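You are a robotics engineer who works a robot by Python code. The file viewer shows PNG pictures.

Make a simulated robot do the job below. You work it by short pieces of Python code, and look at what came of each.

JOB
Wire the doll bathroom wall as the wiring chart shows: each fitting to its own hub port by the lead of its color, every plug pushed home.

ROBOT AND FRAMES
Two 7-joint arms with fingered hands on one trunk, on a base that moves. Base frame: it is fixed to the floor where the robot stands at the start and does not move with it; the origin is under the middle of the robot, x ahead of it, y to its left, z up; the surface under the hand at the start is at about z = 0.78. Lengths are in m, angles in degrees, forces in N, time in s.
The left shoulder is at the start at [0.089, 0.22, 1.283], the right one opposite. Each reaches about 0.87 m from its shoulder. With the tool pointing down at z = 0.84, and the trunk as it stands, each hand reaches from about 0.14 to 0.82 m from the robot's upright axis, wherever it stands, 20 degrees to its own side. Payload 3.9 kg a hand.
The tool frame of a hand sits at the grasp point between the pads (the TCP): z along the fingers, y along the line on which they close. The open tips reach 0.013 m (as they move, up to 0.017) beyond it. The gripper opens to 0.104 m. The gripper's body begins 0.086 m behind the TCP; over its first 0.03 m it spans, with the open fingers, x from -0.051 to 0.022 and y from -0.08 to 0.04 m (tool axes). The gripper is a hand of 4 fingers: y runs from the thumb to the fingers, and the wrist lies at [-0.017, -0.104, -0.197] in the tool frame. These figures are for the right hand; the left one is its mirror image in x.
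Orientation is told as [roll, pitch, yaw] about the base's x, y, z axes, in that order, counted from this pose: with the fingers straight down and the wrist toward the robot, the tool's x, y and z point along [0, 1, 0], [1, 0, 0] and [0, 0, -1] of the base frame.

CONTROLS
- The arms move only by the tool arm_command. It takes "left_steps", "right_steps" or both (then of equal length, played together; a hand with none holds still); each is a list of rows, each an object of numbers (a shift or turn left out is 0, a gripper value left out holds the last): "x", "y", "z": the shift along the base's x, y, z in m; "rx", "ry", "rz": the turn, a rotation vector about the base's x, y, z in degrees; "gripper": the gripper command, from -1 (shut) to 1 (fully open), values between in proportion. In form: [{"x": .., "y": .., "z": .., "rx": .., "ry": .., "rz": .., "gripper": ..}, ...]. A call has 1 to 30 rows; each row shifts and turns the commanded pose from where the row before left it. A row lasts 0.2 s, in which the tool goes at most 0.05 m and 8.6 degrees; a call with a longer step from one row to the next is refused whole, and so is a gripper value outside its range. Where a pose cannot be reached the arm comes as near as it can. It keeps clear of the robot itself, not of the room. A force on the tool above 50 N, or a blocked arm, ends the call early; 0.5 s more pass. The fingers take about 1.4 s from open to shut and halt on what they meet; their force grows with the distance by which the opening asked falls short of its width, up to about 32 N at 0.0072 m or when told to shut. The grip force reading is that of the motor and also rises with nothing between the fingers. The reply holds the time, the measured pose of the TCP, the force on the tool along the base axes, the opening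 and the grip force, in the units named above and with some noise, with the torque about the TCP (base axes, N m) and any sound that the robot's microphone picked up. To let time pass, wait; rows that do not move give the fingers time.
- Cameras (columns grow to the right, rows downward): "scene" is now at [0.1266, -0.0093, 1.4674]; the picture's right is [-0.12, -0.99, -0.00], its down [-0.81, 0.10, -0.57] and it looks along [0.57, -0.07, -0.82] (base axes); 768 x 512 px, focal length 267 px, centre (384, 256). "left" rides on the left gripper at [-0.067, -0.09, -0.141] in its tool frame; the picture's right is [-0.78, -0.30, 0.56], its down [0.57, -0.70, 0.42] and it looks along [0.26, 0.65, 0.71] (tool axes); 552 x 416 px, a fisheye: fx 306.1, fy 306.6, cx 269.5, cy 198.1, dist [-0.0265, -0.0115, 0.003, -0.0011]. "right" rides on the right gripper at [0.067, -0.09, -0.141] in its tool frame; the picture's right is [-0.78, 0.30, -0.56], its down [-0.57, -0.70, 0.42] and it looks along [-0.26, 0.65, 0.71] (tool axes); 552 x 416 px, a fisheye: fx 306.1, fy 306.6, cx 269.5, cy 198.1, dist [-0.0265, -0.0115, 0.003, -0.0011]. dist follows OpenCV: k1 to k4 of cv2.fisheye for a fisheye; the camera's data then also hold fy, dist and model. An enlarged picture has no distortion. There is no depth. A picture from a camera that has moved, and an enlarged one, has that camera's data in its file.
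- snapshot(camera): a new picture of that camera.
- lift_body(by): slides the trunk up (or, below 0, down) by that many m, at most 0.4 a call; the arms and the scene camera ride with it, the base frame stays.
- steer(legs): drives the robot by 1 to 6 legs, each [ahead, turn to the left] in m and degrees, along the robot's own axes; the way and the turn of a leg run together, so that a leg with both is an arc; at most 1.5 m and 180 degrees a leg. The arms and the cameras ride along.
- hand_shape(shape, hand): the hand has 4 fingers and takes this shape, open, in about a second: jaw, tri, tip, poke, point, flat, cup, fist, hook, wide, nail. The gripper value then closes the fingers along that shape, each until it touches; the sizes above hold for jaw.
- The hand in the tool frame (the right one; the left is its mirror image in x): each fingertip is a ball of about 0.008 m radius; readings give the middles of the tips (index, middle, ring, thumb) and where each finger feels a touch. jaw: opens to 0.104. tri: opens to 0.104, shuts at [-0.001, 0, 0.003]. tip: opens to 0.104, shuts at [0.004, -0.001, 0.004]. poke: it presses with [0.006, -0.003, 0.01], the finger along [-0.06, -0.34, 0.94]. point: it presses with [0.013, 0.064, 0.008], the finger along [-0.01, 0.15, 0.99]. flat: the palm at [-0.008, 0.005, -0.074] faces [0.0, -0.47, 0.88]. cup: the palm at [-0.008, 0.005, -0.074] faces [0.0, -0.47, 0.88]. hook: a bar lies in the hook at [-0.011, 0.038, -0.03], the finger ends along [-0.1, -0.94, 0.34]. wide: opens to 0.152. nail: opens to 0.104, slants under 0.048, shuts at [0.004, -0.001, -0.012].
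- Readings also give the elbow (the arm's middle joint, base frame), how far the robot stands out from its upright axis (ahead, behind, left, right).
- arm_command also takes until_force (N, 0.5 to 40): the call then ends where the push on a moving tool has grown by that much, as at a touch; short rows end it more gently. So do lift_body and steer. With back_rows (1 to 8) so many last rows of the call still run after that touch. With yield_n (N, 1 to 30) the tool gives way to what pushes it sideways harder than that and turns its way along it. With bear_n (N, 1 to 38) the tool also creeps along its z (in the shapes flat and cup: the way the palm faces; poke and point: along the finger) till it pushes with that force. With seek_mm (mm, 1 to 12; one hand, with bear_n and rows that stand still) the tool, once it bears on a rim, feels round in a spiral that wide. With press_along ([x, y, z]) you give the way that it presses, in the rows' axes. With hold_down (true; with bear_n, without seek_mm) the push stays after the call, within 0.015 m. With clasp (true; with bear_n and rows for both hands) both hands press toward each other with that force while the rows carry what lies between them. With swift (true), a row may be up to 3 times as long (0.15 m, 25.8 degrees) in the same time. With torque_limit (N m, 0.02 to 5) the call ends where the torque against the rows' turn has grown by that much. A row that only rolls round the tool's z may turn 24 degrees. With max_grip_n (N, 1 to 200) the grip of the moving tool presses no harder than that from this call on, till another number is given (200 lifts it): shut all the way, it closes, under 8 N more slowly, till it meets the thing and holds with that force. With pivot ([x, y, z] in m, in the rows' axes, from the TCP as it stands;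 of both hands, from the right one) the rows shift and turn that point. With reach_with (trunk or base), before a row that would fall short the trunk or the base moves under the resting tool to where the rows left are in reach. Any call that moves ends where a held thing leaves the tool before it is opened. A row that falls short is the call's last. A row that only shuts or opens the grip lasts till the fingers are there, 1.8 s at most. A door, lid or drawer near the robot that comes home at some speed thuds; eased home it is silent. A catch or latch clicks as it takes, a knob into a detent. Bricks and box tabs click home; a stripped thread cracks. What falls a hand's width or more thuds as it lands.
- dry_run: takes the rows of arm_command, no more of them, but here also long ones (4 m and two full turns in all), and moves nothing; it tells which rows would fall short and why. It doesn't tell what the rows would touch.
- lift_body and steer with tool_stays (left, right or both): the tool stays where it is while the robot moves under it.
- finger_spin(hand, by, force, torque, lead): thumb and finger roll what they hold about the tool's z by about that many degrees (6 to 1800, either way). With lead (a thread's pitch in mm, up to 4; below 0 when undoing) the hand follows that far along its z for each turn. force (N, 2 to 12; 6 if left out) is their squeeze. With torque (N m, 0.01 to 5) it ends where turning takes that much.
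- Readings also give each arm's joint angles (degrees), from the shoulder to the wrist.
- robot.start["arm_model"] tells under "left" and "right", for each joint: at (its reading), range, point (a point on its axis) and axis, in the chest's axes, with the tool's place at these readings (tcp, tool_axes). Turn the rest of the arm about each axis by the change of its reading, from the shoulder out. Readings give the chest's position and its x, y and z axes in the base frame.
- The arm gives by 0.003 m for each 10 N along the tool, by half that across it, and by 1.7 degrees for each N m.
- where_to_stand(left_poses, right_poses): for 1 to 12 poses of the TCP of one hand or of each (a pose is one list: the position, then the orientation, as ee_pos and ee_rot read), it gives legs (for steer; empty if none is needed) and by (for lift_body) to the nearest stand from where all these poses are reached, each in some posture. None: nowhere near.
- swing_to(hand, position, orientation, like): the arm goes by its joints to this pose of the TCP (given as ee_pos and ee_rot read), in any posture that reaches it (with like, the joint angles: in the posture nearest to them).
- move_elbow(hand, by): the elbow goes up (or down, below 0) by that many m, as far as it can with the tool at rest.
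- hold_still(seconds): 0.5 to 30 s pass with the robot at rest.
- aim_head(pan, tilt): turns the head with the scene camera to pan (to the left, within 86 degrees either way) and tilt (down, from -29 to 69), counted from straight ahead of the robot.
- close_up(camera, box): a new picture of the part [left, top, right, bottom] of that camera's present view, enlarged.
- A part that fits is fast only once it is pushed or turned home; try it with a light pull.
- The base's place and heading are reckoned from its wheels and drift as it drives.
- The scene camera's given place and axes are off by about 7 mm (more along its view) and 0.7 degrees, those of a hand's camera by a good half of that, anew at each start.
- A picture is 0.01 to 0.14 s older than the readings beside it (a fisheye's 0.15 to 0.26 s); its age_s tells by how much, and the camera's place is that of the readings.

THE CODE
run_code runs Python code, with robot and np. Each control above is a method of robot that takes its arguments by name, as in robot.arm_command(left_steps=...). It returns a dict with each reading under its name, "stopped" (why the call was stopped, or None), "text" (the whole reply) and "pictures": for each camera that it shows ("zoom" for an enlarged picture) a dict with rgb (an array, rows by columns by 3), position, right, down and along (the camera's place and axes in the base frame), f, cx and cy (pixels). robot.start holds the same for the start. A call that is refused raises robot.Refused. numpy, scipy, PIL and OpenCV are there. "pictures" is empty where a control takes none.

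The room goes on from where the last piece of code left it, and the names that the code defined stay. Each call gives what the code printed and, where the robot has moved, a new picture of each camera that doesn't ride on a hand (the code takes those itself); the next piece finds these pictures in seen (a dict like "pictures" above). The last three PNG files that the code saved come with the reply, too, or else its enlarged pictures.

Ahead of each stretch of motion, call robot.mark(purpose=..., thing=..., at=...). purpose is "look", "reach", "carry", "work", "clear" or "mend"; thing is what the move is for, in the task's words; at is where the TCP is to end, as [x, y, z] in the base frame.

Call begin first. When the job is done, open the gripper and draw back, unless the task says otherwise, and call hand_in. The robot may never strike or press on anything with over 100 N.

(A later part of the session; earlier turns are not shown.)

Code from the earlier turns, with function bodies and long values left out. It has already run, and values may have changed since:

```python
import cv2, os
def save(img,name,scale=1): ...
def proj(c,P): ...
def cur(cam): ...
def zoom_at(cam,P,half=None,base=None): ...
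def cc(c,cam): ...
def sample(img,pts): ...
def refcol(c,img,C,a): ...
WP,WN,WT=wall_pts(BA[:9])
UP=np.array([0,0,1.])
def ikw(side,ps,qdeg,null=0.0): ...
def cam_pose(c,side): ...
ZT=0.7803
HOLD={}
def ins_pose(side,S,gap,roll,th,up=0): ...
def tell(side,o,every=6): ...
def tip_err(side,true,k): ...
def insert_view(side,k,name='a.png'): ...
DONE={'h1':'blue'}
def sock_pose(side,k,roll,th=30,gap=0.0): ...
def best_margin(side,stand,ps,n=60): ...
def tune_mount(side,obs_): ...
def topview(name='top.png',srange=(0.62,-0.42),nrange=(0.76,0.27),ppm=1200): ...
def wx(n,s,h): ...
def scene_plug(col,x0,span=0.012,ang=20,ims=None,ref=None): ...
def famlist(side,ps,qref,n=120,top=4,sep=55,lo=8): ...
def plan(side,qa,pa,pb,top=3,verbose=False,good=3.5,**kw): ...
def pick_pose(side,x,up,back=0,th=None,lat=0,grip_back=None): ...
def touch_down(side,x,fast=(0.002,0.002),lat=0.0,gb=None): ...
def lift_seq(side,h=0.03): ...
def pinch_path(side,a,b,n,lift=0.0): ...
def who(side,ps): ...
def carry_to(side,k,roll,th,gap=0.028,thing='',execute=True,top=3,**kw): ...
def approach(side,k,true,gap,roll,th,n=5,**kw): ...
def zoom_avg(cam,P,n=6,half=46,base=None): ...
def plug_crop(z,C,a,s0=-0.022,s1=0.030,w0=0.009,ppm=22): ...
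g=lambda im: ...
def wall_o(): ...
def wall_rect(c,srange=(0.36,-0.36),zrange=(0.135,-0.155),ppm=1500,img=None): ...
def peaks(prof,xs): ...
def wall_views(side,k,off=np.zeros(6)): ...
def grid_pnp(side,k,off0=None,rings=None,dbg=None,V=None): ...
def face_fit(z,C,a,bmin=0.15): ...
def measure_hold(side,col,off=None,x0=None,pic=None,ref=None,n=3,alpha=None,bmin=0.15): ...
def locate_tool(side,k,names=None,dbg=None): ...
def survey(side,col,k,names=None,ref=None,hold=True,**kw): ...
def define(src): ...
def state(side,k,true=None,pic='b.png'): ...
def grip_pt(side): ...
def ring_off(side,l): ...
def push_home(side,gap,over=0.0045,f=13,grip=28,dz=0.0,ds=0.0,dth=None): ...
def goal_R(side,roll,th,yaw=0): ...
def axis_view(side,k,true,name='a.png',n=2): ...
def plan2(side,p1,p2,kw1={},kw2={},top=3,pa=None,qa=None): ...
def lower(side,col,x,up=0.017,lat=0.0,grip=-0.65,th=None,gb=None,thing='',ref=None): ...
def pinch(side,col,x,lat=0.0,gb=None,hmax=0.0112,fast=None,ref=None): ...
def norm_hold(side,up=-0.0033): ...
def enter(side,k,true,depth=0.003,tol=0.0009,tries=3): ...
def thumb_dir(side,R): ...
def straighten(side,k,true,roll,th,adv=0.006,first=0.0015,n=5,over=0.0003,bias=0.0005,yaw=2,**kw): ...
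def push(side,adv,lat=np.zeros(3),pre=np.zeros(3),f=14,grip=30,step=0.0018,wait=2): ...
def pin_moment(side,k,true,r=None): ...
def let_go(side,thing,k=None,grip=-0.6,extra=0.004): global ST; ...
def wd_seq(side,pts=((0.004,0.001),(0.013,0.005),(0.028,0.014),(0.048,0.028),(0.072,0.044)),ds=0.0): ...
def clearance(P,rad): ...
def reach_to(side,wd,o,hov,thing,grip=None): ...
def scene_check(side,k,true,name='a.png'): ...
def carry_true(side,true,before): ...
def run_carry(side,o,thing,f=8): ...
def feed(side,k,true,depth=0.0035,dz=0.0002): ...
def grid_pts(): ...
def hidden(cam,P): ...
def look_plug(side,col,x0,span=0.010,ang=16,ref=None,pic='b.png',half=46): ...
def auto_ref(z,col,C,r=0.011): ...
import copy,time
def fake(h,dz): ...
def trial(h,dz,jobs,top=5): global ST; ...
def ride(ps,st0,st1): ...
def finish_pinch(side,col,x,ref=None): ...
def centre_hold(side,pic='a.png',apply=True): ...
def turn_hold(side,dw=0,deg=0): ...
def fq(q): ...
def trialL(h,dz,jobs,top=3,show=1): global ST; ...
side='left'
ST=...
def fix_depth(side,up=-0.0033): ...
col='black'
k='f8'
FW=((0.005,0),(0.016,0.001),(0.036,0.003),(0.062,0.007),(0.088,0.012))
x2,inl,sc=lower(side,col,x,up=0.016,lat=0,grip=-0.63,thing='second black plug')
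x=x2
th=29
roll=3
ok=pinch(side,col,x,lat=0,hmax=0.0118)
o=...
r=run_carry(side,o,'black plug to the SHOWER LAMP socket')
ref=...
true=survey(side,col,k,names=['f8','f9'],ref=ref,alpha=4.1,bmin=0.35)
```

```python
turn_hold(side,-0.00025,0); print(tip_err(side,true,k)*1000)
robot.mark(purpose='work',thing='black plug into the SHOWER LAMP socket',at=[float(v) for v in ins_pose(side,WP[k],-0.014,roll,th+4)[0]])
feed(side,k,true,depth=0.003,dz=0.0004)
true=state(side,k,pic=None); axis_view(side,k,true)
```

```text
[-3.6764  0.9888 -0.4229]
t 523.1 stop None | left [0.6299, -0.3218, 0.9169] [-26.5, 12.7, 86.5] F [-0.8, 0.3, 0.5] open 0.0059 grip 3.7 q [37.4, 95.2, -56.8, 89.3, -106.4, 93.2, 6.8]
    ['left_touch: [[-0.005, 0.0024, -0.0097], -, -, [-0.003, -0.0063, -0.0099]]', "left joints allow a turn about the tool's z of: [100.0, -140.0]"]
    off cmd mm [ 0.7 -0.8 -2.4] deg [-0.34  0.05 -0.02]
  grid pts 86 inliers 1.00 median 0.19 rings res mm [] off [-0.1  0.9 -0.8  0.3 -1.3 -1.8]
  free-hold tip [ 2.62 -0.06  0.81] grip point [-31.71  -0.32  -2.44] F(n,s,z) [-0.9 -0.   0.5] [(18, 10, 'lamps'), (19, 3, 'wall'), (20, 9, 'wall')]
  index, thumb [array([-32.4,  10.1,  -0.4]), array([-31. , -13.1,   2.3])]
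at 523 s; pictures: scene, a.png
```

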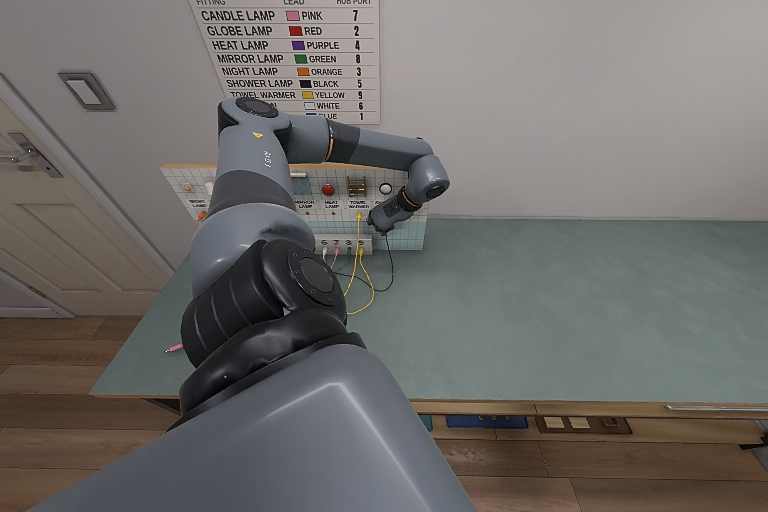

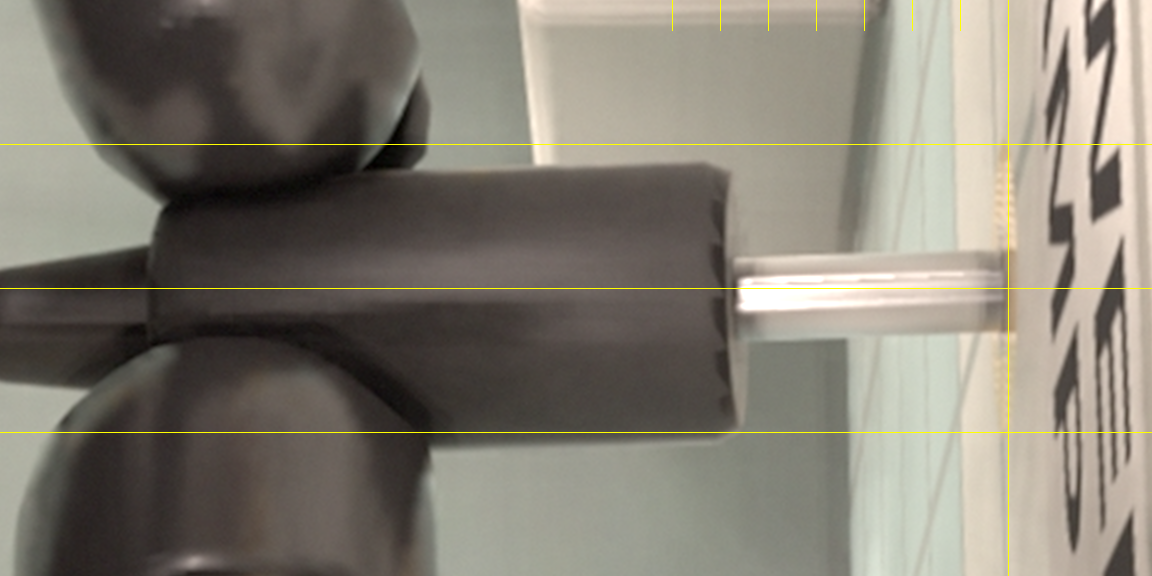

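```python
straighten(side,k,true,roll,th+4,adv=0.003,first=0.0005,n=4,over=0.0001,bias=0.0002,yaw=0,until_force=6.5)
true=state(side,k,pic=None); axis_view(side,k,true); pin_moment(side,k,true)
```

```text
t 524.5 stop None | left [0.6331, -0.3222, 0.9213] [-30.5, 13.5, 85.6] F [-1.8, 0.5, -0.3] open 0.0059 grip 8.5 q [37.6, 95.4, -56.9, 91.0, -109.5, 93.1, 10.1]
    ['left_touch: [[-0.0045, 0.003, -0.0084], -, -, [-0.0022, -0.0071, -0.0072]]', "left joints allow a turn about the tool's z of: [90.0, -140.0]"]
    off cmd mm [ 0.5  0.2 -0.7] deg [ 0.05 -0.21 -0.1 ]
  grid pts 105 inliers 1.00 median 0.32 rings res mm [] off [ 0.6 -1.1  0.3  0.4 -0.8 -0.4]
  free-hold tip [5.57 0.44 6.54] grip point [-28.47   0.23   1.03] F(n,s,z) [-1.8 -0.3 -0.3] [(16, 3, 'wall'), (23, 10, 'lamps'), (24, 4, 'wall')]
  index, thumb [array([-29.3,  10.7,   3.2]), array([-30.3, -10.9,   5.6])]
  F [-1.8 -0.3 -0.3] moment on pin (n,s,z) [-0.038  0.014  0.019] -> shift ds -0.8 dz 0.4 mm
at 525 s; pictures: scene, a.png
```

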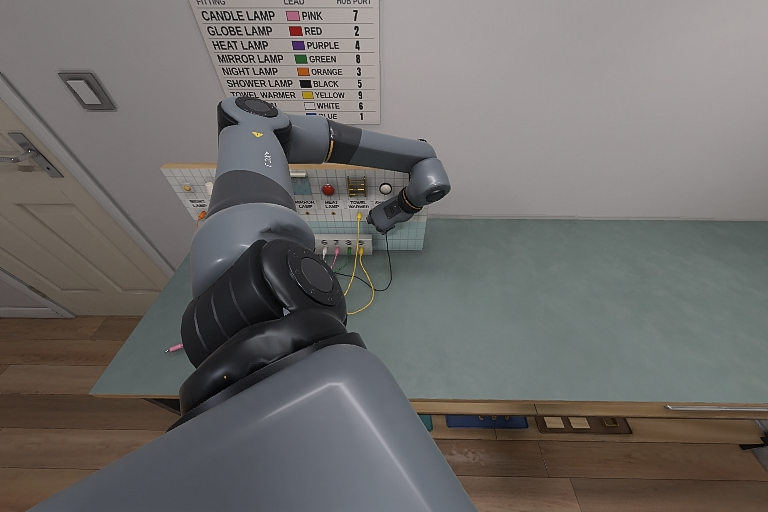

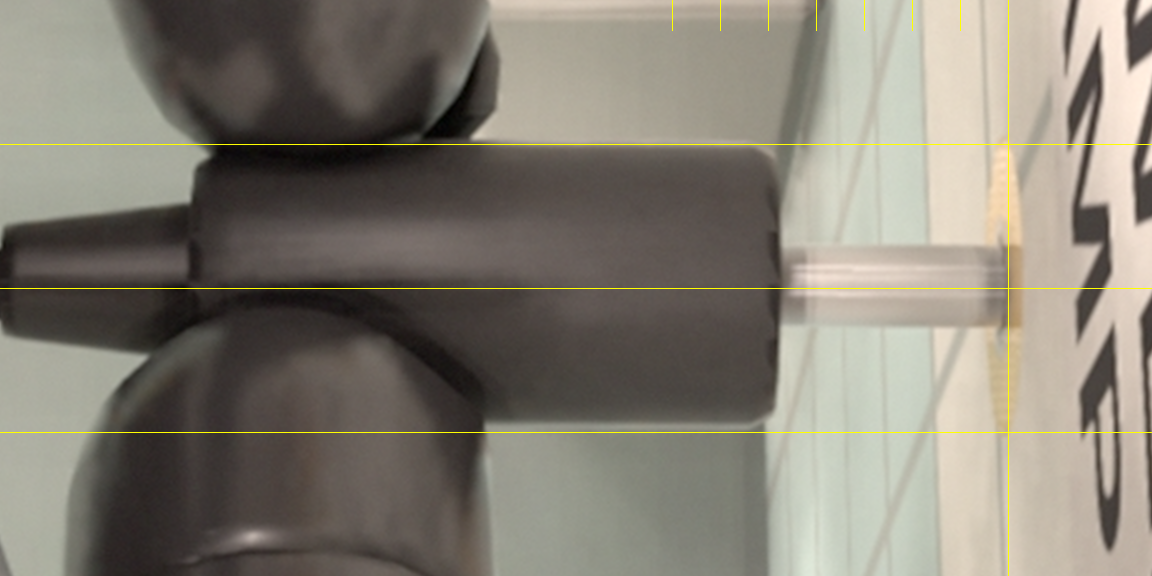

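```python
td=thumb_dir(side,true[1])
r=push(side,0.0095,lat=td*0.0021,pre=td*0.0006-UP*0.0005,grip=21,f=11)
true=state(side,k,pic=None); axis_view(side,k,true); pin_moment(side,k,true)
```

```text
t 526.5 stop None | left [0.6396, -0.3275, 0.919] [-30.4, 13.4, 85.8] F [-4.9, 4.8, -1.1] open 0.004 grip 21.6 q [38.1, 94.1, -56.9, 88.6, -110.0, 93.2, 8.7]
    ['left_touch: [[-0.0062, 0.004, -0.0084], -, -, [-0.0009, -0.0057, -0.008]]', "left joints allow a turn about the tool's z of: [90.0, -140.0]"]
    off cmd mm [-0.7  1.2 -2.6] deg [ 0.16 -0.12  0.07]
  torque [-0.06, -0.03, 0.04]
  grid pts 77 inliers 0.99 median 0.25 rings res mm [] off [-1.  -0.6  0.2  0.8 -0.  -0. ]
  free-hold tip [12.   -0.72  4.98] grip point [-22.05  -1.02  -0.51] F(n,s,z) [-6.4  2.4 -1.1] [(10, 3, 'wall'), (16, 10, 'lamps'), (18, 4, 'wall')]
  index, thumb [array([-22.9,   9.4,   1.6]), array([-24.5, -11.2,   2.5])]
  F [-6.4  2.4 -1.1] moment on pin (n,s,z) [-0.016 -0.009 -0.022] -> shift ds 0.9 dz -0.2 mm
at 527 s; pictures: scene, a.png
```

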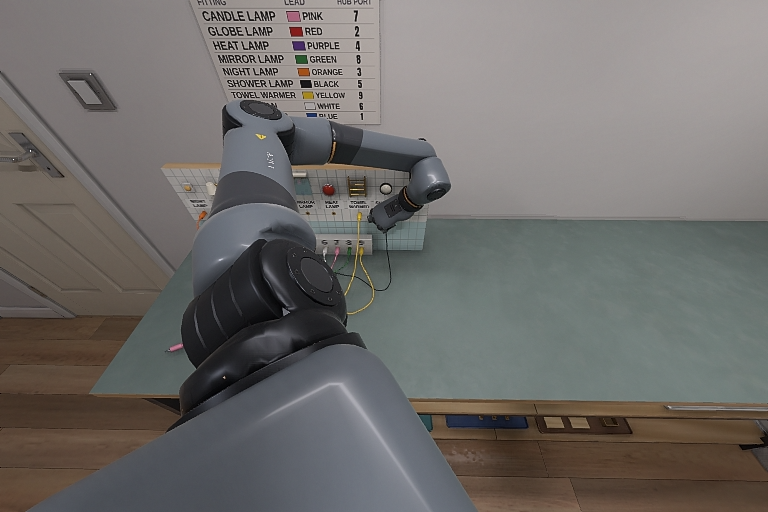

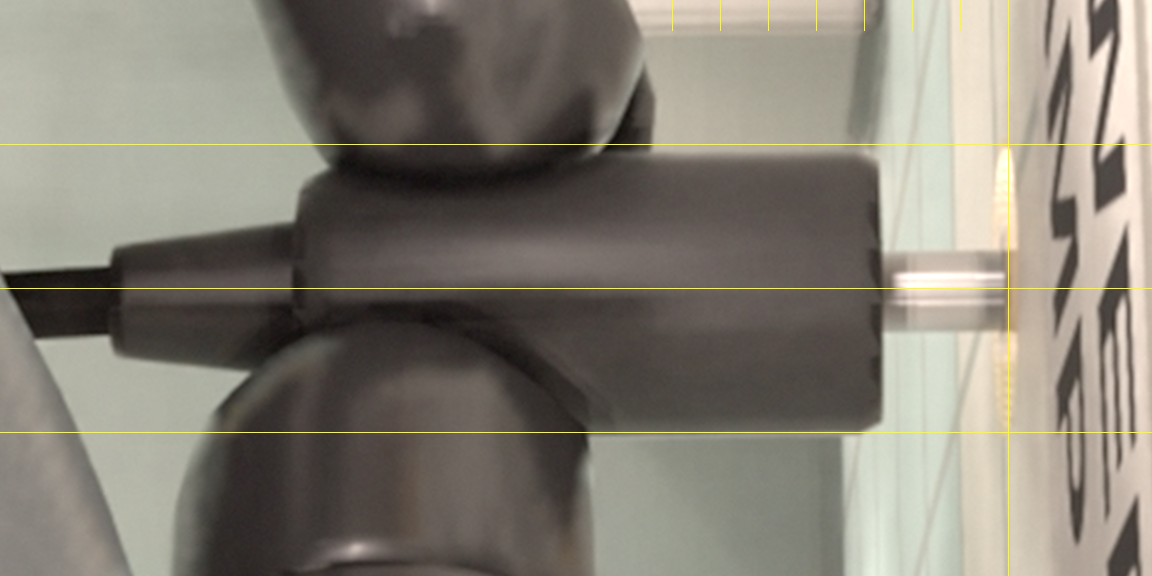

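```python
r=push(side,0.009,lat=td*0.0007+UP*0.0003,pre=UP*0.0002,grip=21,f=11,wait=0)
insert_view(side,k,'b.png'); save(cur(side)['rgb'],'a.png',1.5)
```

```text
t 528.0 stop None | left [0.6443, -0.3301, 0.92] [-30.3, 13.4, 85.8] F [-10.1, 8.0, -2.2] open 0.0041 grip 21.2 q [38.4, 93.6, -56.9, 87.2, -110.2, 93.2, 7.7]
    ['left_touch: [[-0.006, 0.0036, -0.0084], -, -, [-0.001, -0.0051, -0.0099]]', "left joints allow a turn about the tool's z of: [100.0, -140.0]", 'heard: snap']
    off cmd mm [-3.9  2.8 -2.2] deg [ 0.17 -0.02  0.05]
  torque [-0.05, -0.06, 0.04]
at 528 s; pictures: scene, b.png, a.png
```

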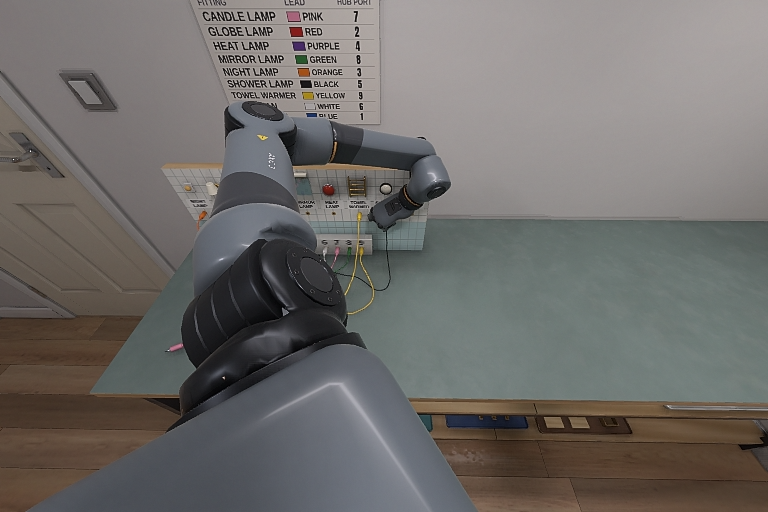

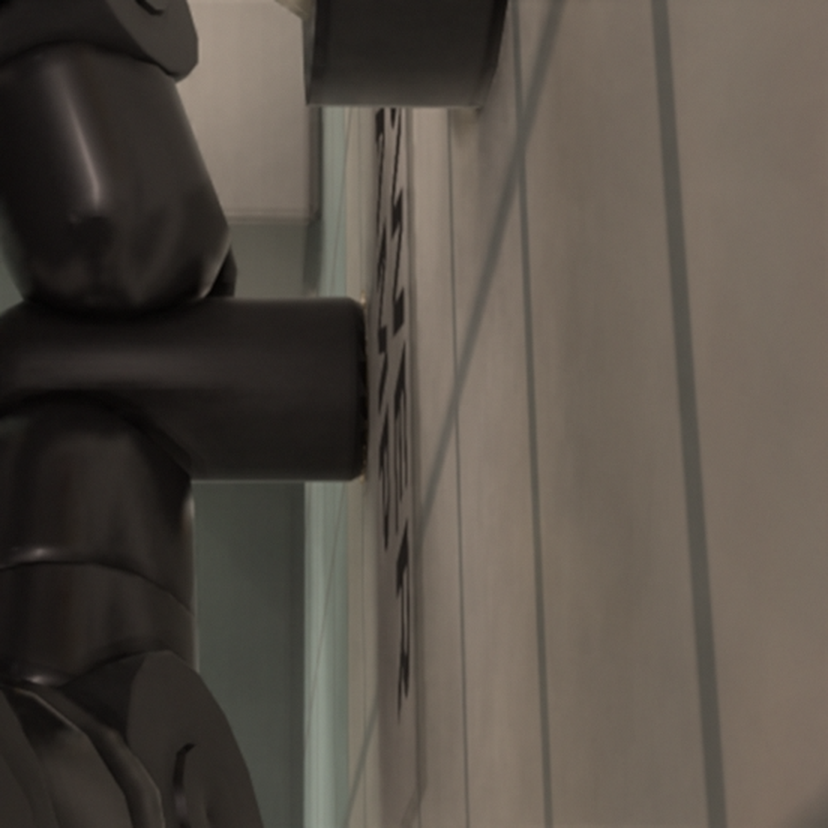

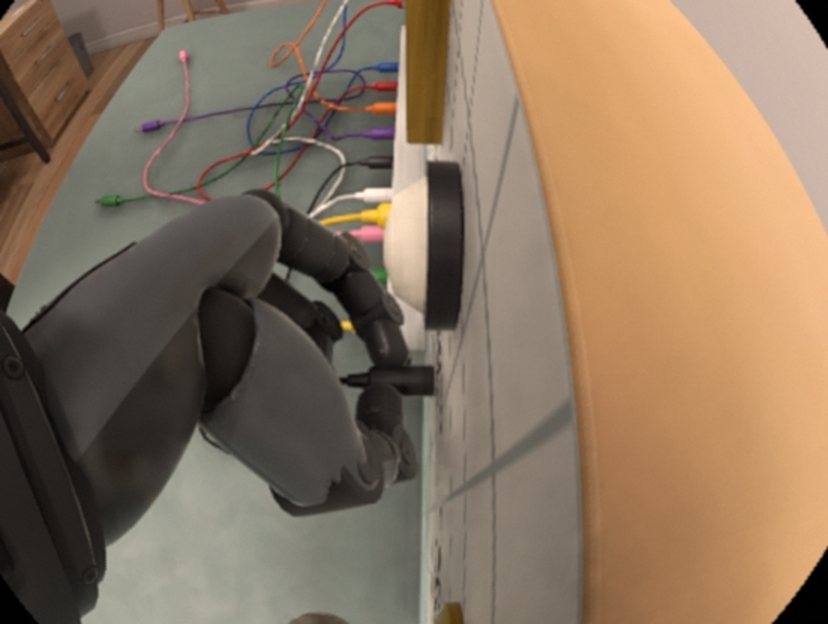

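```python
DONE['f8']='black'; let_go(side,'black plug in the SHOWER LAMP socket')
def hand_top(side,name='top.png',srange=(0.56,-0.08),nrange=(0.76,0.30),ppm=1500,step=110):
    Wd=int((srange[0]-srange[1])*ppm);H_=int((nrange[0]-nrange[1])*ppm); S,N_=np.meshgrid(np.linspace(*srange,Wd),np.linspace(*nrange,H_))
    P=(N_[...,None]*WN+S[...,None]*WT+UP*(ZT+0.003)).reshape(-1,3); b=cc(cur(side),side); uv=proj(b,P); out=np.zeros((len(P),3),np.uint8)
    for l in range(0,552-60,step):
        for t in range(0,416-60,step):
            l_=min(l,552-130); t_=min(t,416-130); m0=(uv[:,0]>l_)&(uv[:,0]<l_+130)&(uv[:,1]>t_)&(uv[:,1]<t_+130)
            if m0.sum()<50: continue
            z=cc(robot.close_up(camera=side,box=[l_,t_,l_+130,t_+130])['pictures']['zoom'],side); q=proj(z,P); h,w=z['rgb'].shape[:2]
            m=(q[:,0]>1)&(q[:,0]<w-1)&(q[:,1]>1)&(q[:,1]<h-1)&((P-z['position'])@z['along']>0); out[m]=sample(z['rgb'].astype(float),q[m]).astype(np.uint8)
    im=np.clip(out.reshape(H_,Wd,3)*1.25,0,255).astype(np.uint8)
    for s_ in np.arange(np.ceil(srange[1]*10)/10,srange[0],0.1):
        x_=int((srange[0]-s_)*ppm); cv2.putText(im,'%.1f'%s_,(x_-10,H_-4),0,0.4,(255,255,0))
        for n_ in np.arange(np.ceil(nrange[1]*10)/10,nrange[0],0.1):
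            y=int((nrange[0]-n_)*ppm); cv2.drawMarker(im,(x_,y),(0,255,255),cv2.MARKER_CROSS,5); cv2.putText(im,'%.1f'%n_,(2,y+4),0,0.4,(255,255,0))
    save(im,name)
hand_top(side)
ims=[]; x=scene_plug('pink',wx(0.40,0.465,105),ims=ims,span=0.02,ang=28); save(ims[0],'a.png')
```

```text
t 530.1 stop None | left [0.6419, -0.3283, 0.9196] [-30.3, 13.5, 85.6] F [-0.3, 0.6, 0.3] open 0.0213 grip 0.0 q [38.1, 94.2, -56.8, 88.5, -110.1, 93.1, 8.5]
    ["left joints allow a turn about the tool's z of: [90.0, -140.0]"]
pink n,s [0.3905 0.4653] head 116.3 0.88 0.92
at 530 s; pictures: scene, b.png, top.png, a.png
```

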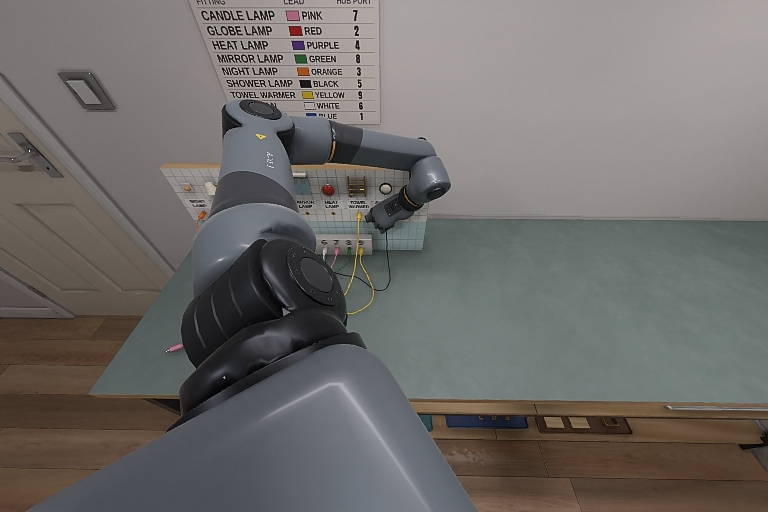

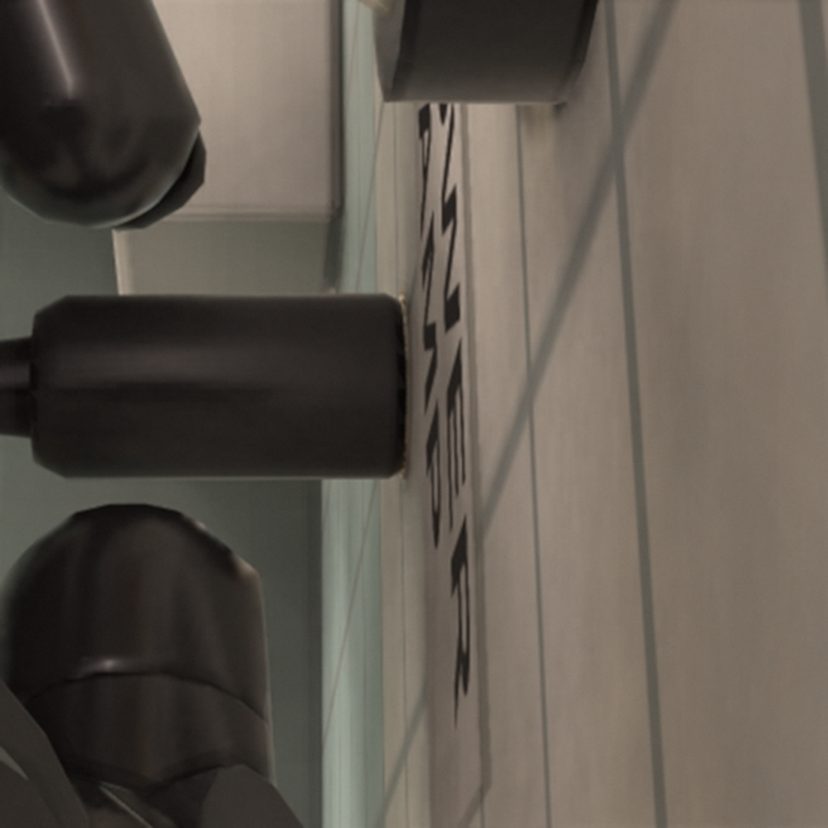

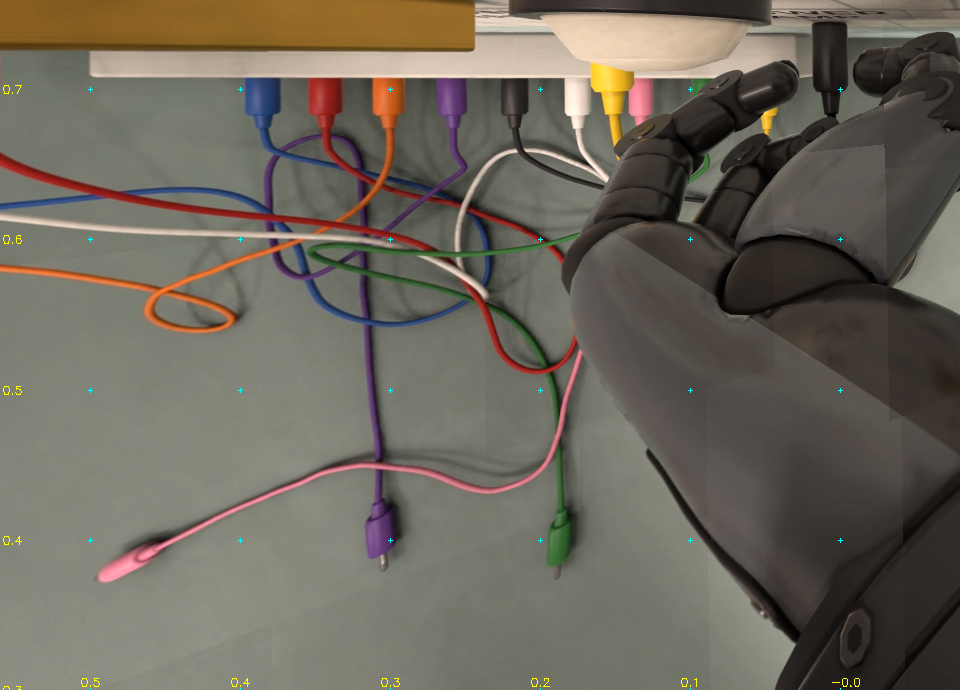

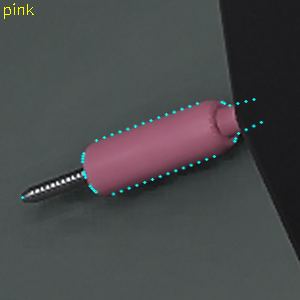

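```python
col='pink'; k='f9'; BACK=0.0074
for r_ in(-8,-4,0,5): print(r_,[ (t_,who(side,sock_pose(side,k,r_,t_))[:2]) for t_ in(28,32,36)])
roll=0; th=28
wd=wd_seq(side,FW); hov=pick_pose(side,x,0.045,back=0.02)
o1,o2=plan2(side,hov,sock_pose(side,k,roll,th,0.045),kw1=dict(zmin=0.91,nmax=0.58),kw2=dict(zmin=0.92,nmax=0.56),pa=wd[-1],top=3); tell(side,o1,6); tell(side,o2,6)
```

```text
-8 [(28, [(3, 3, 'wall'), (8, 4, 'wall')]), (32, [(4, 3, 'wall'), (11, 4, 'wall')]), (36, [(4, 3, 'wall'), (14, 4, 'wall')])]
-4 [(28, [(3, 3, 'wall'), (6, 8, 'lamps')]), (32, [(4, 3, 'wall'), (10, 8, 'lamps')]), (36, [(4, 3, 'wall'), (14, 4, 'wall')])]
0 [(28, [(2, 8, 'lamps'), (3, 3, 'wall')]), (32, [(4, 3, 'wall'), (6, 8, 'lamps')]), (36, [(4, 3, 'wall'), (11, 8, 'lamps')])]
5 [(28, [(-2, 8, 'lamps'), (3, 3, 'wall')]), (32, [(3, 8, 'lamps'), (4, 3, 'wall')]), (36, [(4, 3, 'wall'), (7, 8, 'lamps')])]
  reach ('cost 1.3 mg 19 rows 20 simerr 0.000', [1, 106, -126, 83, 14, 59, -6], [3, 106, -127, 83, 14, 59, -6], 0.034) 
     then ('cost 2.0 mg 12 rows 22 simerr 0.000', [54, 83, -68, 84, -107, 103, 13], [52, 82, -65, 84, -108, 104, 12], 0.032)
cost 1.27 margin 19 {'wall': 0.065, 'lamps': 0.036, 'hub': 0.127, 'room': 0.25, 'table': 0.034, 'plugs': 0.066}
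     [ 0.628 -0.041  0.947] head -1 elev 8 [  36  101  -56  108 -106   96   22]
     [0.595 0.014 0.933] head 10 elev -0 [ 31 106 -58 108 -94  93  23]
     [0.568 0.069 0.926] head 22 elev -6 [ 27 112 -63 108 -83  90  24]
     [0.542 0.124 0.923] head 35 elev -9 [ 23 117 -68 106 -73  87  23]
     [0.517 0.178 0.923] head 49 elev -10 [ 19 122 -76 104 -63  84  21]
     [0.492 0.232 0.923] head 62 elev -9 [ 15 125 -84 101 -54  81  18]
     [0.471 0.284 0.925] head 76 elev -7 [ 12 126 -93  98 -44  79  14]
     [0.453 0.333 0.926] head 89 elev -5 [   9  126 -103   93  -32   76    9]
     [0.437 0.377 0.916] head 100 elev -3 [   7  123 -113   89  -19   72    5]
     [0.421 0.411 0.88 ] head 109 elev -2 [   5  116 -121   86   -4   66    0]
     [0.403 0.441 0.825] head 116 elev 0 [   1  106 -126   83   14   59   -6]
cost 2.03 margin 12 {'wall': 0.037, 'lamps': 0.032, 'hub': 0.122, 'room': 0.206, 'table': 0.034, 'plugs': 0.045}
     [0.403 0.441 0.825] head 116 elev -0 [   3  106 -127   83   14   59   -6]
     [0.412 0.397 0.884] head 112 elev -3 [   7  116 -122   86   -4   70    1]
     [0.421 0.349 0.923] head 105 elev -5 [  10  122 -114   89  -19   80    7]
     [0.432 0.291 0.934] head 94 elev -9 [  14  124 -104   94  -31   85   12]
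     [0.446 0.228 0.933] head 81 elev -13 [ 19 123 -94  99 -41  88  17]
     [0.465 0.163 0.932] head 66 elev -18 [ 24 120 -85 103 -49  91  21]
     [0.491 0.099 0.932] head 50 elev -20 [ 30 115 -77 105 -58  93  24]
     [0.521 0.038 0.933] head 34 elev -19 [ 36 109 -71 104 -67  95  25]
     [ 0.559 -0.019  0.931] head 20 elev -14 [ 41 101 -68 101 -79  98  23]
     [ 0.61  -0.071  0.929] head 9 elev -7 [ 47  92 -67  94 -92 101  19]
     [ 0.674 -0.117  0.934] head -0 elev 3 [  54   83  -68   84 -107  103   13]
at 530 s; pictures: none, as the robot has not moved
```

```python
roll=-2; th=29
r=reach_to(side,wd,o1,hov,'second pink plug')
x,_,_=look_plug(side,col,x); save(cur(side)['rgb'],'a.png',1.5)
```

```text
every row is in reach
t 535.5 stop None | left [0.5469, 0.2421, 0.8088] [-23.8, 8.2, -155.7] F [0.4, 0.0, 0.0] open 0.0214 grip 0.0 q [0.3, 105.6, -124.7, 82.0, 13.9, 59.5, -5.3]
    ["left joints allow a turn about the tool's z of: [180.0, -140.0]"]
    off cmd mm [ 1.   0.  -2.9] deg [0.05 0.04 0.17]
plug [0.5441 0.2697] n,s [0.3892 0.4662] head 116.8 inl 1.0 sc 0.62 | pinch rel (fwd,left,up) mm [-28.2  -2.   44.3]
at 536 s; pictures: scene, b.png, a.png
```

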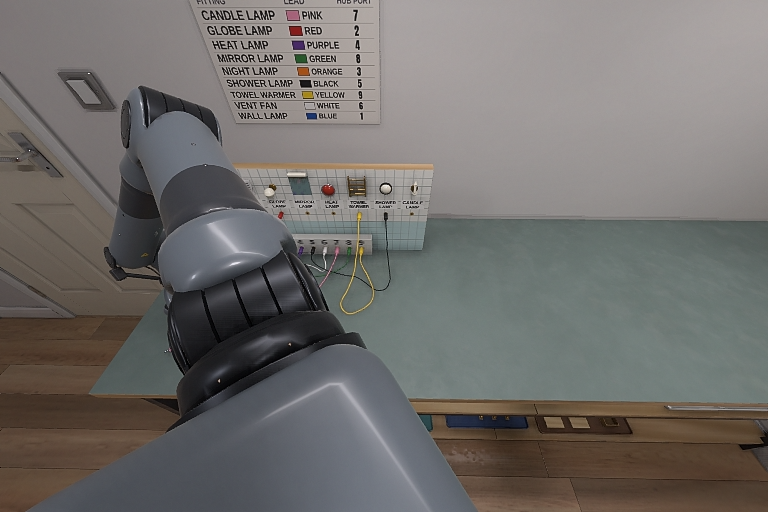

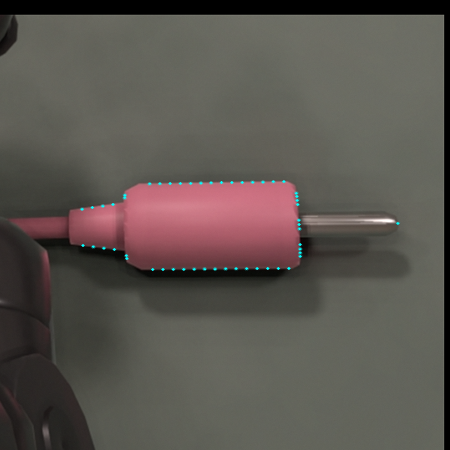

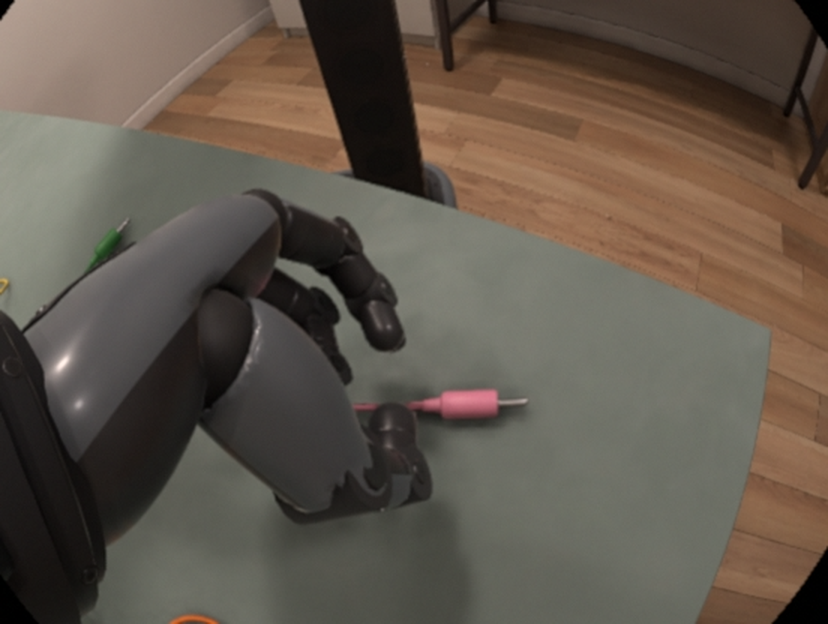

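```python
x2,inl,sc=lower(side,col,x,up=0.016,lat=0,grip=-0.63,thing='second pink plug')
if inl>0.6 and np.linalg.norm(x2[:2]-x[:2])<0.0045:
    x=x2; ok=pinch(side,col,x,lat=0,hmax=0.0118); print(ok)
    if ok:
        norm_hold(side); o=carry_to(side,k,roll,th,thing='pink plug to the CANDLE LAMP socket',execute=False,top=2,zmin=0.945,nmax=0.55); print(o['ok'],len(o['all']))
```

```text
t 537.0 stop None | left [0.5438, 0.2638, 0.7817] [-23.8, 8.1, -155.8] F [0.0, 0.2, -0.2] open 0.0189 grip 0.2 q [-3.2, 98.8, -125.0, 77.3, 20.1, 59.3, -9.1]
    ["left joints allow a turn about the tool's z of: [180.0, -140.0]"]
    off cmd mm [ 1.   1.1 -1.7] deg [ 0.03  0.17 -0.16]
plug [0.5449 0.2672] n,s [0.391  0.4642] head 116.6 inl 0.79 sc 0.57 | pinch rel (fwd,left,up) mm [-5.8  1.  15.7]
t 538.8 stop stopped in row 7 (left hand): the force on the tool changed by as much as was asked; the commanded pose now lies on the row's line, as far along as the tool got | left [0.5455, 0.2597, 0.7761] [-23.8, 8.1, -155.8] F [0.2, 0.2, 1.8] open 0.0194 grip 0.0 q [-3.1, 98.0, -124.7, 76.6, 20.1, 59.3, -8.5]
    ['left_touch: [[-0.0048, 0.0199, -0.0049], -, -, -]', "left joints allow a turn about the tool's z of: [180.0, -140.0]", "stopped in row 7 (left hand): the force on the tool changed by as much as was asked; the commanded pose now lies on the row's line, as far along as the tool got"]
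    off cmd mm [0. 0. 0.] deg [0. 0. 0.]
   pinch height mm 10.3 torque [-0.03, 0.03, 0.0]
t 541.1 stop None | left [0.544, 0.2609, 0.7746] [-23.8, 8.2, -155.8] F [-0.1, 0.8, 2.0] open 0.008 grip 5.5 q [-3.1, 97.9, -124.7, 76.6, 20.2, 59.2, -8.6]
    ['left_mean force: [0.15, -0.02, 2.31]', 'left_touch: [[-0.0042, 0.0055, -0.0101], -, -, [-0.0029, -0.0076, -0.011]]', 'right_mean force: [0.09, -0.12, 0.14]', "left joints allow a turn about the tool's z of: [180.0, -140.0]"]
[[-0.0083, 0.0094, -0.0128], [0.0101, -0.0025, -0.0533], [0.0298, -0.0059, -0.0596], [-0.0012, -0.0138, -0.0137]]
   pinch height mm 8.8
plug [0.5451 0.2687] n,s [0.3905 0.4656] head 116.5 inl 0.81 sc 0.49 | pinch rel (fwd,left,up) mm [-8.2  0.1  8.8]
  plug centre from pinch (fwd,left,up) mm [ 8.2 -0.1 -2.8] tilt 24.9 side -0.0
True
     ('cost 2.6 mg 10 rows 23 simerr 0.000', [52, 81, -66, 83, -110, 105, 13], [50, 80, -62, 83, -111, 107, 12], 0.031)
     ('cost 6.6 mg 6 rows 29 simerr 0.000', [56, 84, -76, 105, 78, -104, -145], [52, 83, -72, 105, 76, -105, -146], 0.031)
every row is in reach
cost 2.65 margin 10 {'wall': 0.038, 'lamps': 0.036, 'hub': 0.122, 'room': 0.209, 'table': 0.031, 'plugs': 0.045}
     [0.393 0.457 0.822] head 116 elev 0 [  -2  104 -125   81   17   59   -9]
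     [0.403 0.412 0.895] head 113 elev -2 [   2  115 -121   84   -1   73   -2]
     [0.411 0.361 0.945] head 108 elev -5 [   5  123 -113   88  -16   84    4]
     [0.421 0.299 0.959] head 98 elev -9 [   9  126 -103   94  -28   90    9]
     [0.434 0.231 0.958] head 85 elev -15 [ 15 126 -93 100 -37  93  14]
     [0.454 0.161 0.956] head 70 elev -21 [ 21 123 -83 104 -44  94  18]
     [0.481 0.094 0.957] head 53 elev -24 [ 27 119 -74 106 -52  96  21]
     [0.513 0.031 0.958] head 36 elev -23 [ 33 112 -67 105 -62  97  23]
     [ 0.553 -0.026  0.953] head 21 elev -18 [ 39 103 -63 101 -74 100  22]
     [ 0.606 -0.074  0.94 ] head 9 elev -8 [ 45  92 -62  94 -90 103  18]
     [ 0.674 -0.117  0.932] head -0 elev 4 [  52   81  -66   83 -110  105   13]
True 29
at 541 s; pictures: scene, b.png, a.png
```

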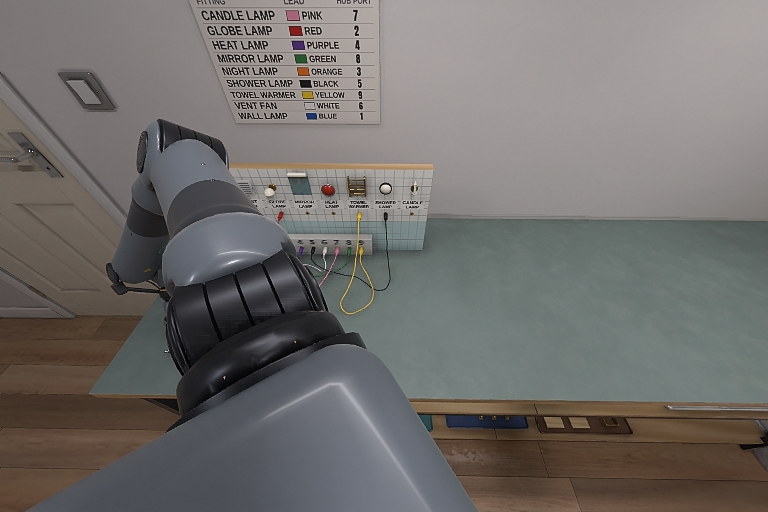

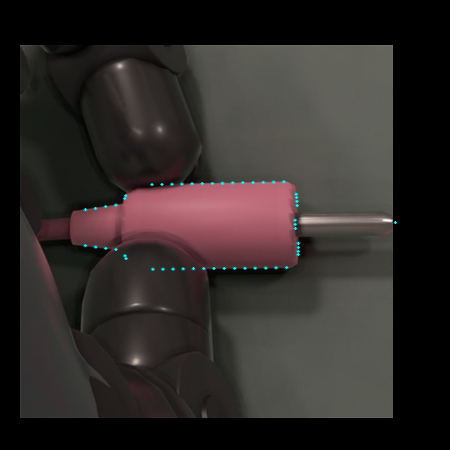

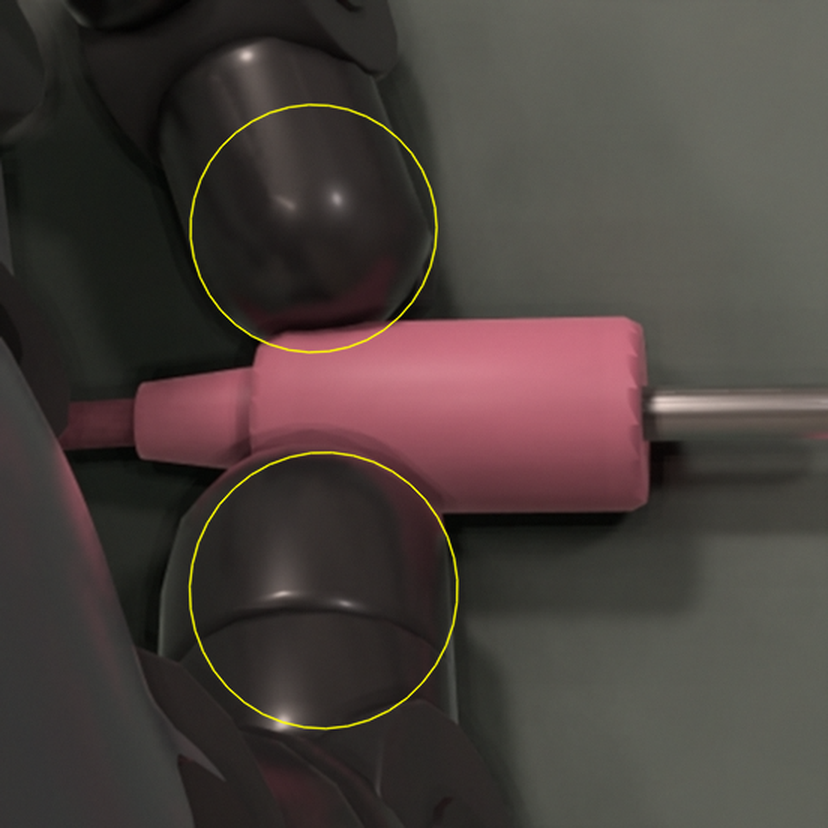

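```python
r=run_carry(side,o,'pink plug to the CANDLE LAMP socket')
save(cur(side)['rgb'],'b.png',1.5)
if not r['stopped']: true=survey(side,col,k,names=['f9']); fix_depth(side); print(tip_err(side,true,k)*1000)
```

```text
t 547.6 stop None | left [0.5685, -0.3799, 0.9175] [-28.0, 8.1, 87.4] F [-0.1, -0.4, -0.3] open 0.0052 grip 4.0 q [47.6, 79.8, -59.1, 83.1, -112.4, 107.3, 12.4]
    ['left_touch: [[-0.0047, 0.0028, -0.0086], -, -, [-0.0025, -0.0066, -0.0103]]', "left joints allow a turn about the tool's z of: [120.0, -150.0]"]
    off cmd mm [-3.1 -1.1 -0.9] deg [-0.28  0.25  0.23]
  grid pts 141 inliers 1.00 median 0.12 rings res mm [0.1  0.03] off [-0.7 -0.7 -0.4  1.1 -1.3 -1.1]
  plug centre from pinch (fwd,left,up) mm [ 8.3 -0.4 -3.9] tilt 21.5 side 1.8
  fit [0.52] coarse 0.46 face alpha 6.0 (np.float64(0.69), np.float64(0.75)) res mm side 0.02 {4: [0.03, 0.03, -0.0, 0.0], 5: [-0.09]} prior [-0.2  0.5 -1.6]
  rings ['f9'] tip - socket (n,s,z) mm [-29.4   -1.54   1.84] axis yaw 2.0 elev 7.4 camera [-44. -64. 154.]
  at pinch (fwd,left,up) [ 0.33 -0.91 -3.3 ] moved -0.60
[-29.36    -1.7611   2.391 ]
at 548 s; pictures: scene, b.png, survey.png
```

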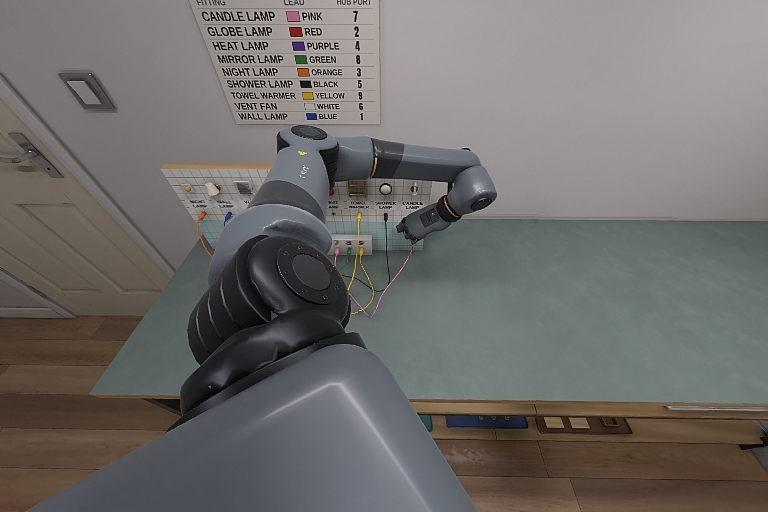

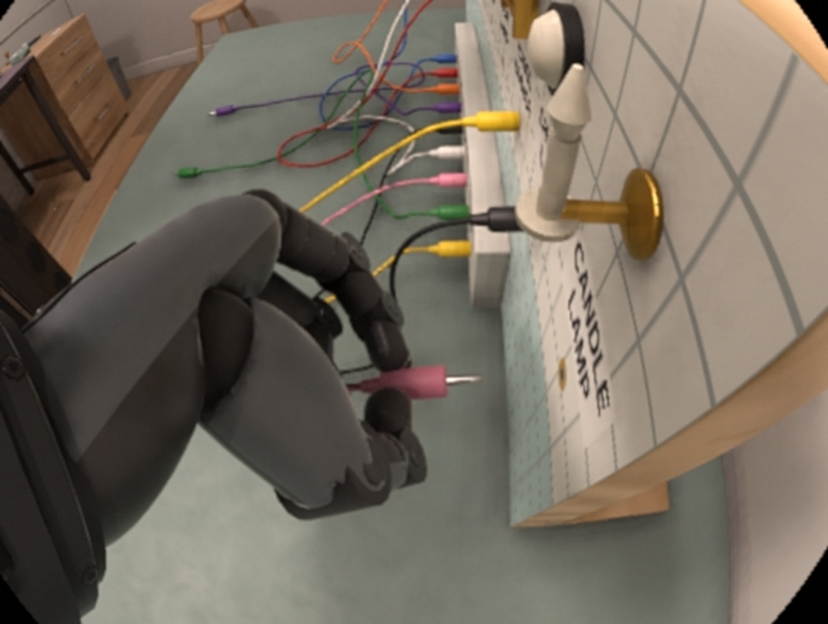

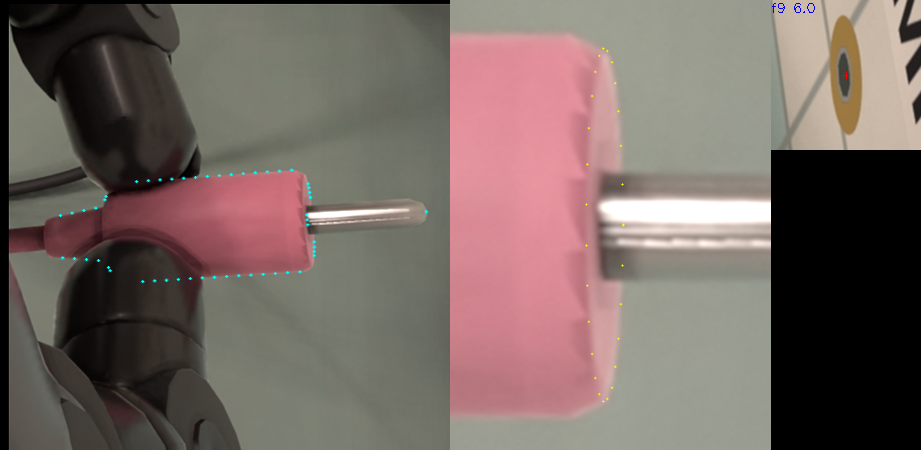

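```python
th=27; print(who(side,ins_pose(side,WP[k],-0.003,roll,th)),ikw(side,ins_pose(side,WP[k],-0.003,roll,th),ST['left_joint angles'])[0].round())
robot.mark(purpose='carry',thing='pink plug to the CANDLE LAMP socket',at=[float(v) for v in ins_pose(side,WP[k],0.004,roll,th)[0]])
approach(side,k,true,0.004,roll,th,n=6,until_force=2.5)
true=survey(side,col,k,names=['f9']); fix_depth(side); print(tip_err(side,true,k)*1000,who(side,true)); insert_view(side,k,'b.png')
```

```text
[(14, 8, 'lamps'), (18, 3, 'wall'), (19, 9, 'wall')] [  49.   79.  -60.   76. -114.  106.    4.]
t 549.4 stop None | left [0.5966, -0.3865, 0.9168] [-26.5, 7.1, 85.1] F [-0.7, 0.5, -0.5] open 0.0052 grip 3.7 q [48.3, 79.6, -59.6, 78.0, -113.6, 105.6, 4.8]
    ['left_touch: [[-0.0057, 0.0033, -0.0091], -, -, [-0.0022, -0.0073, -0.0102]]', "left joints allow a turn about the tool's z of: [170.0, -150.0]"]
    off cmd mm [ 1.  -0.5 -0.3] deg [-0.31  0.06 -0.11]
  grid pts 55 inliers 1.00 median 0.16 rings res mm [] off [ 0.5  0.1 -0.5 -0.  -0.4 -2.7]
  plug centre from pinch (fwd,left,up) mm [ 8.3 -0.4 -3.8] tilt 21.7 side 1.9
  fit [0.52] coarse 0.47 face alpha 5.7 (np.float64(0.63), np.float64(0.73)) res mm side 0.02 {4: [0.03, 0.01, -0.38, 0.4], 5: [-0.04]} prior [-0.2  0.4 -1.4]
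  rings [] tip - socket (n,s,z) mm [-2.02  2.34 -0.05] axis yaw -0.3 elev 5.5 camera [-14. -61. 152.]
  at pinch (fwd,left,up) [ 0.3  -0.88 -3.3 ] moved -0.51
[-1.9807  2.1476  0.4248] [(18, 8, 'lamps'), (20, 9, 'wall'), (23, 3, 'wall')]
at 549 s; pictures: scene, survey.png, b.png
```

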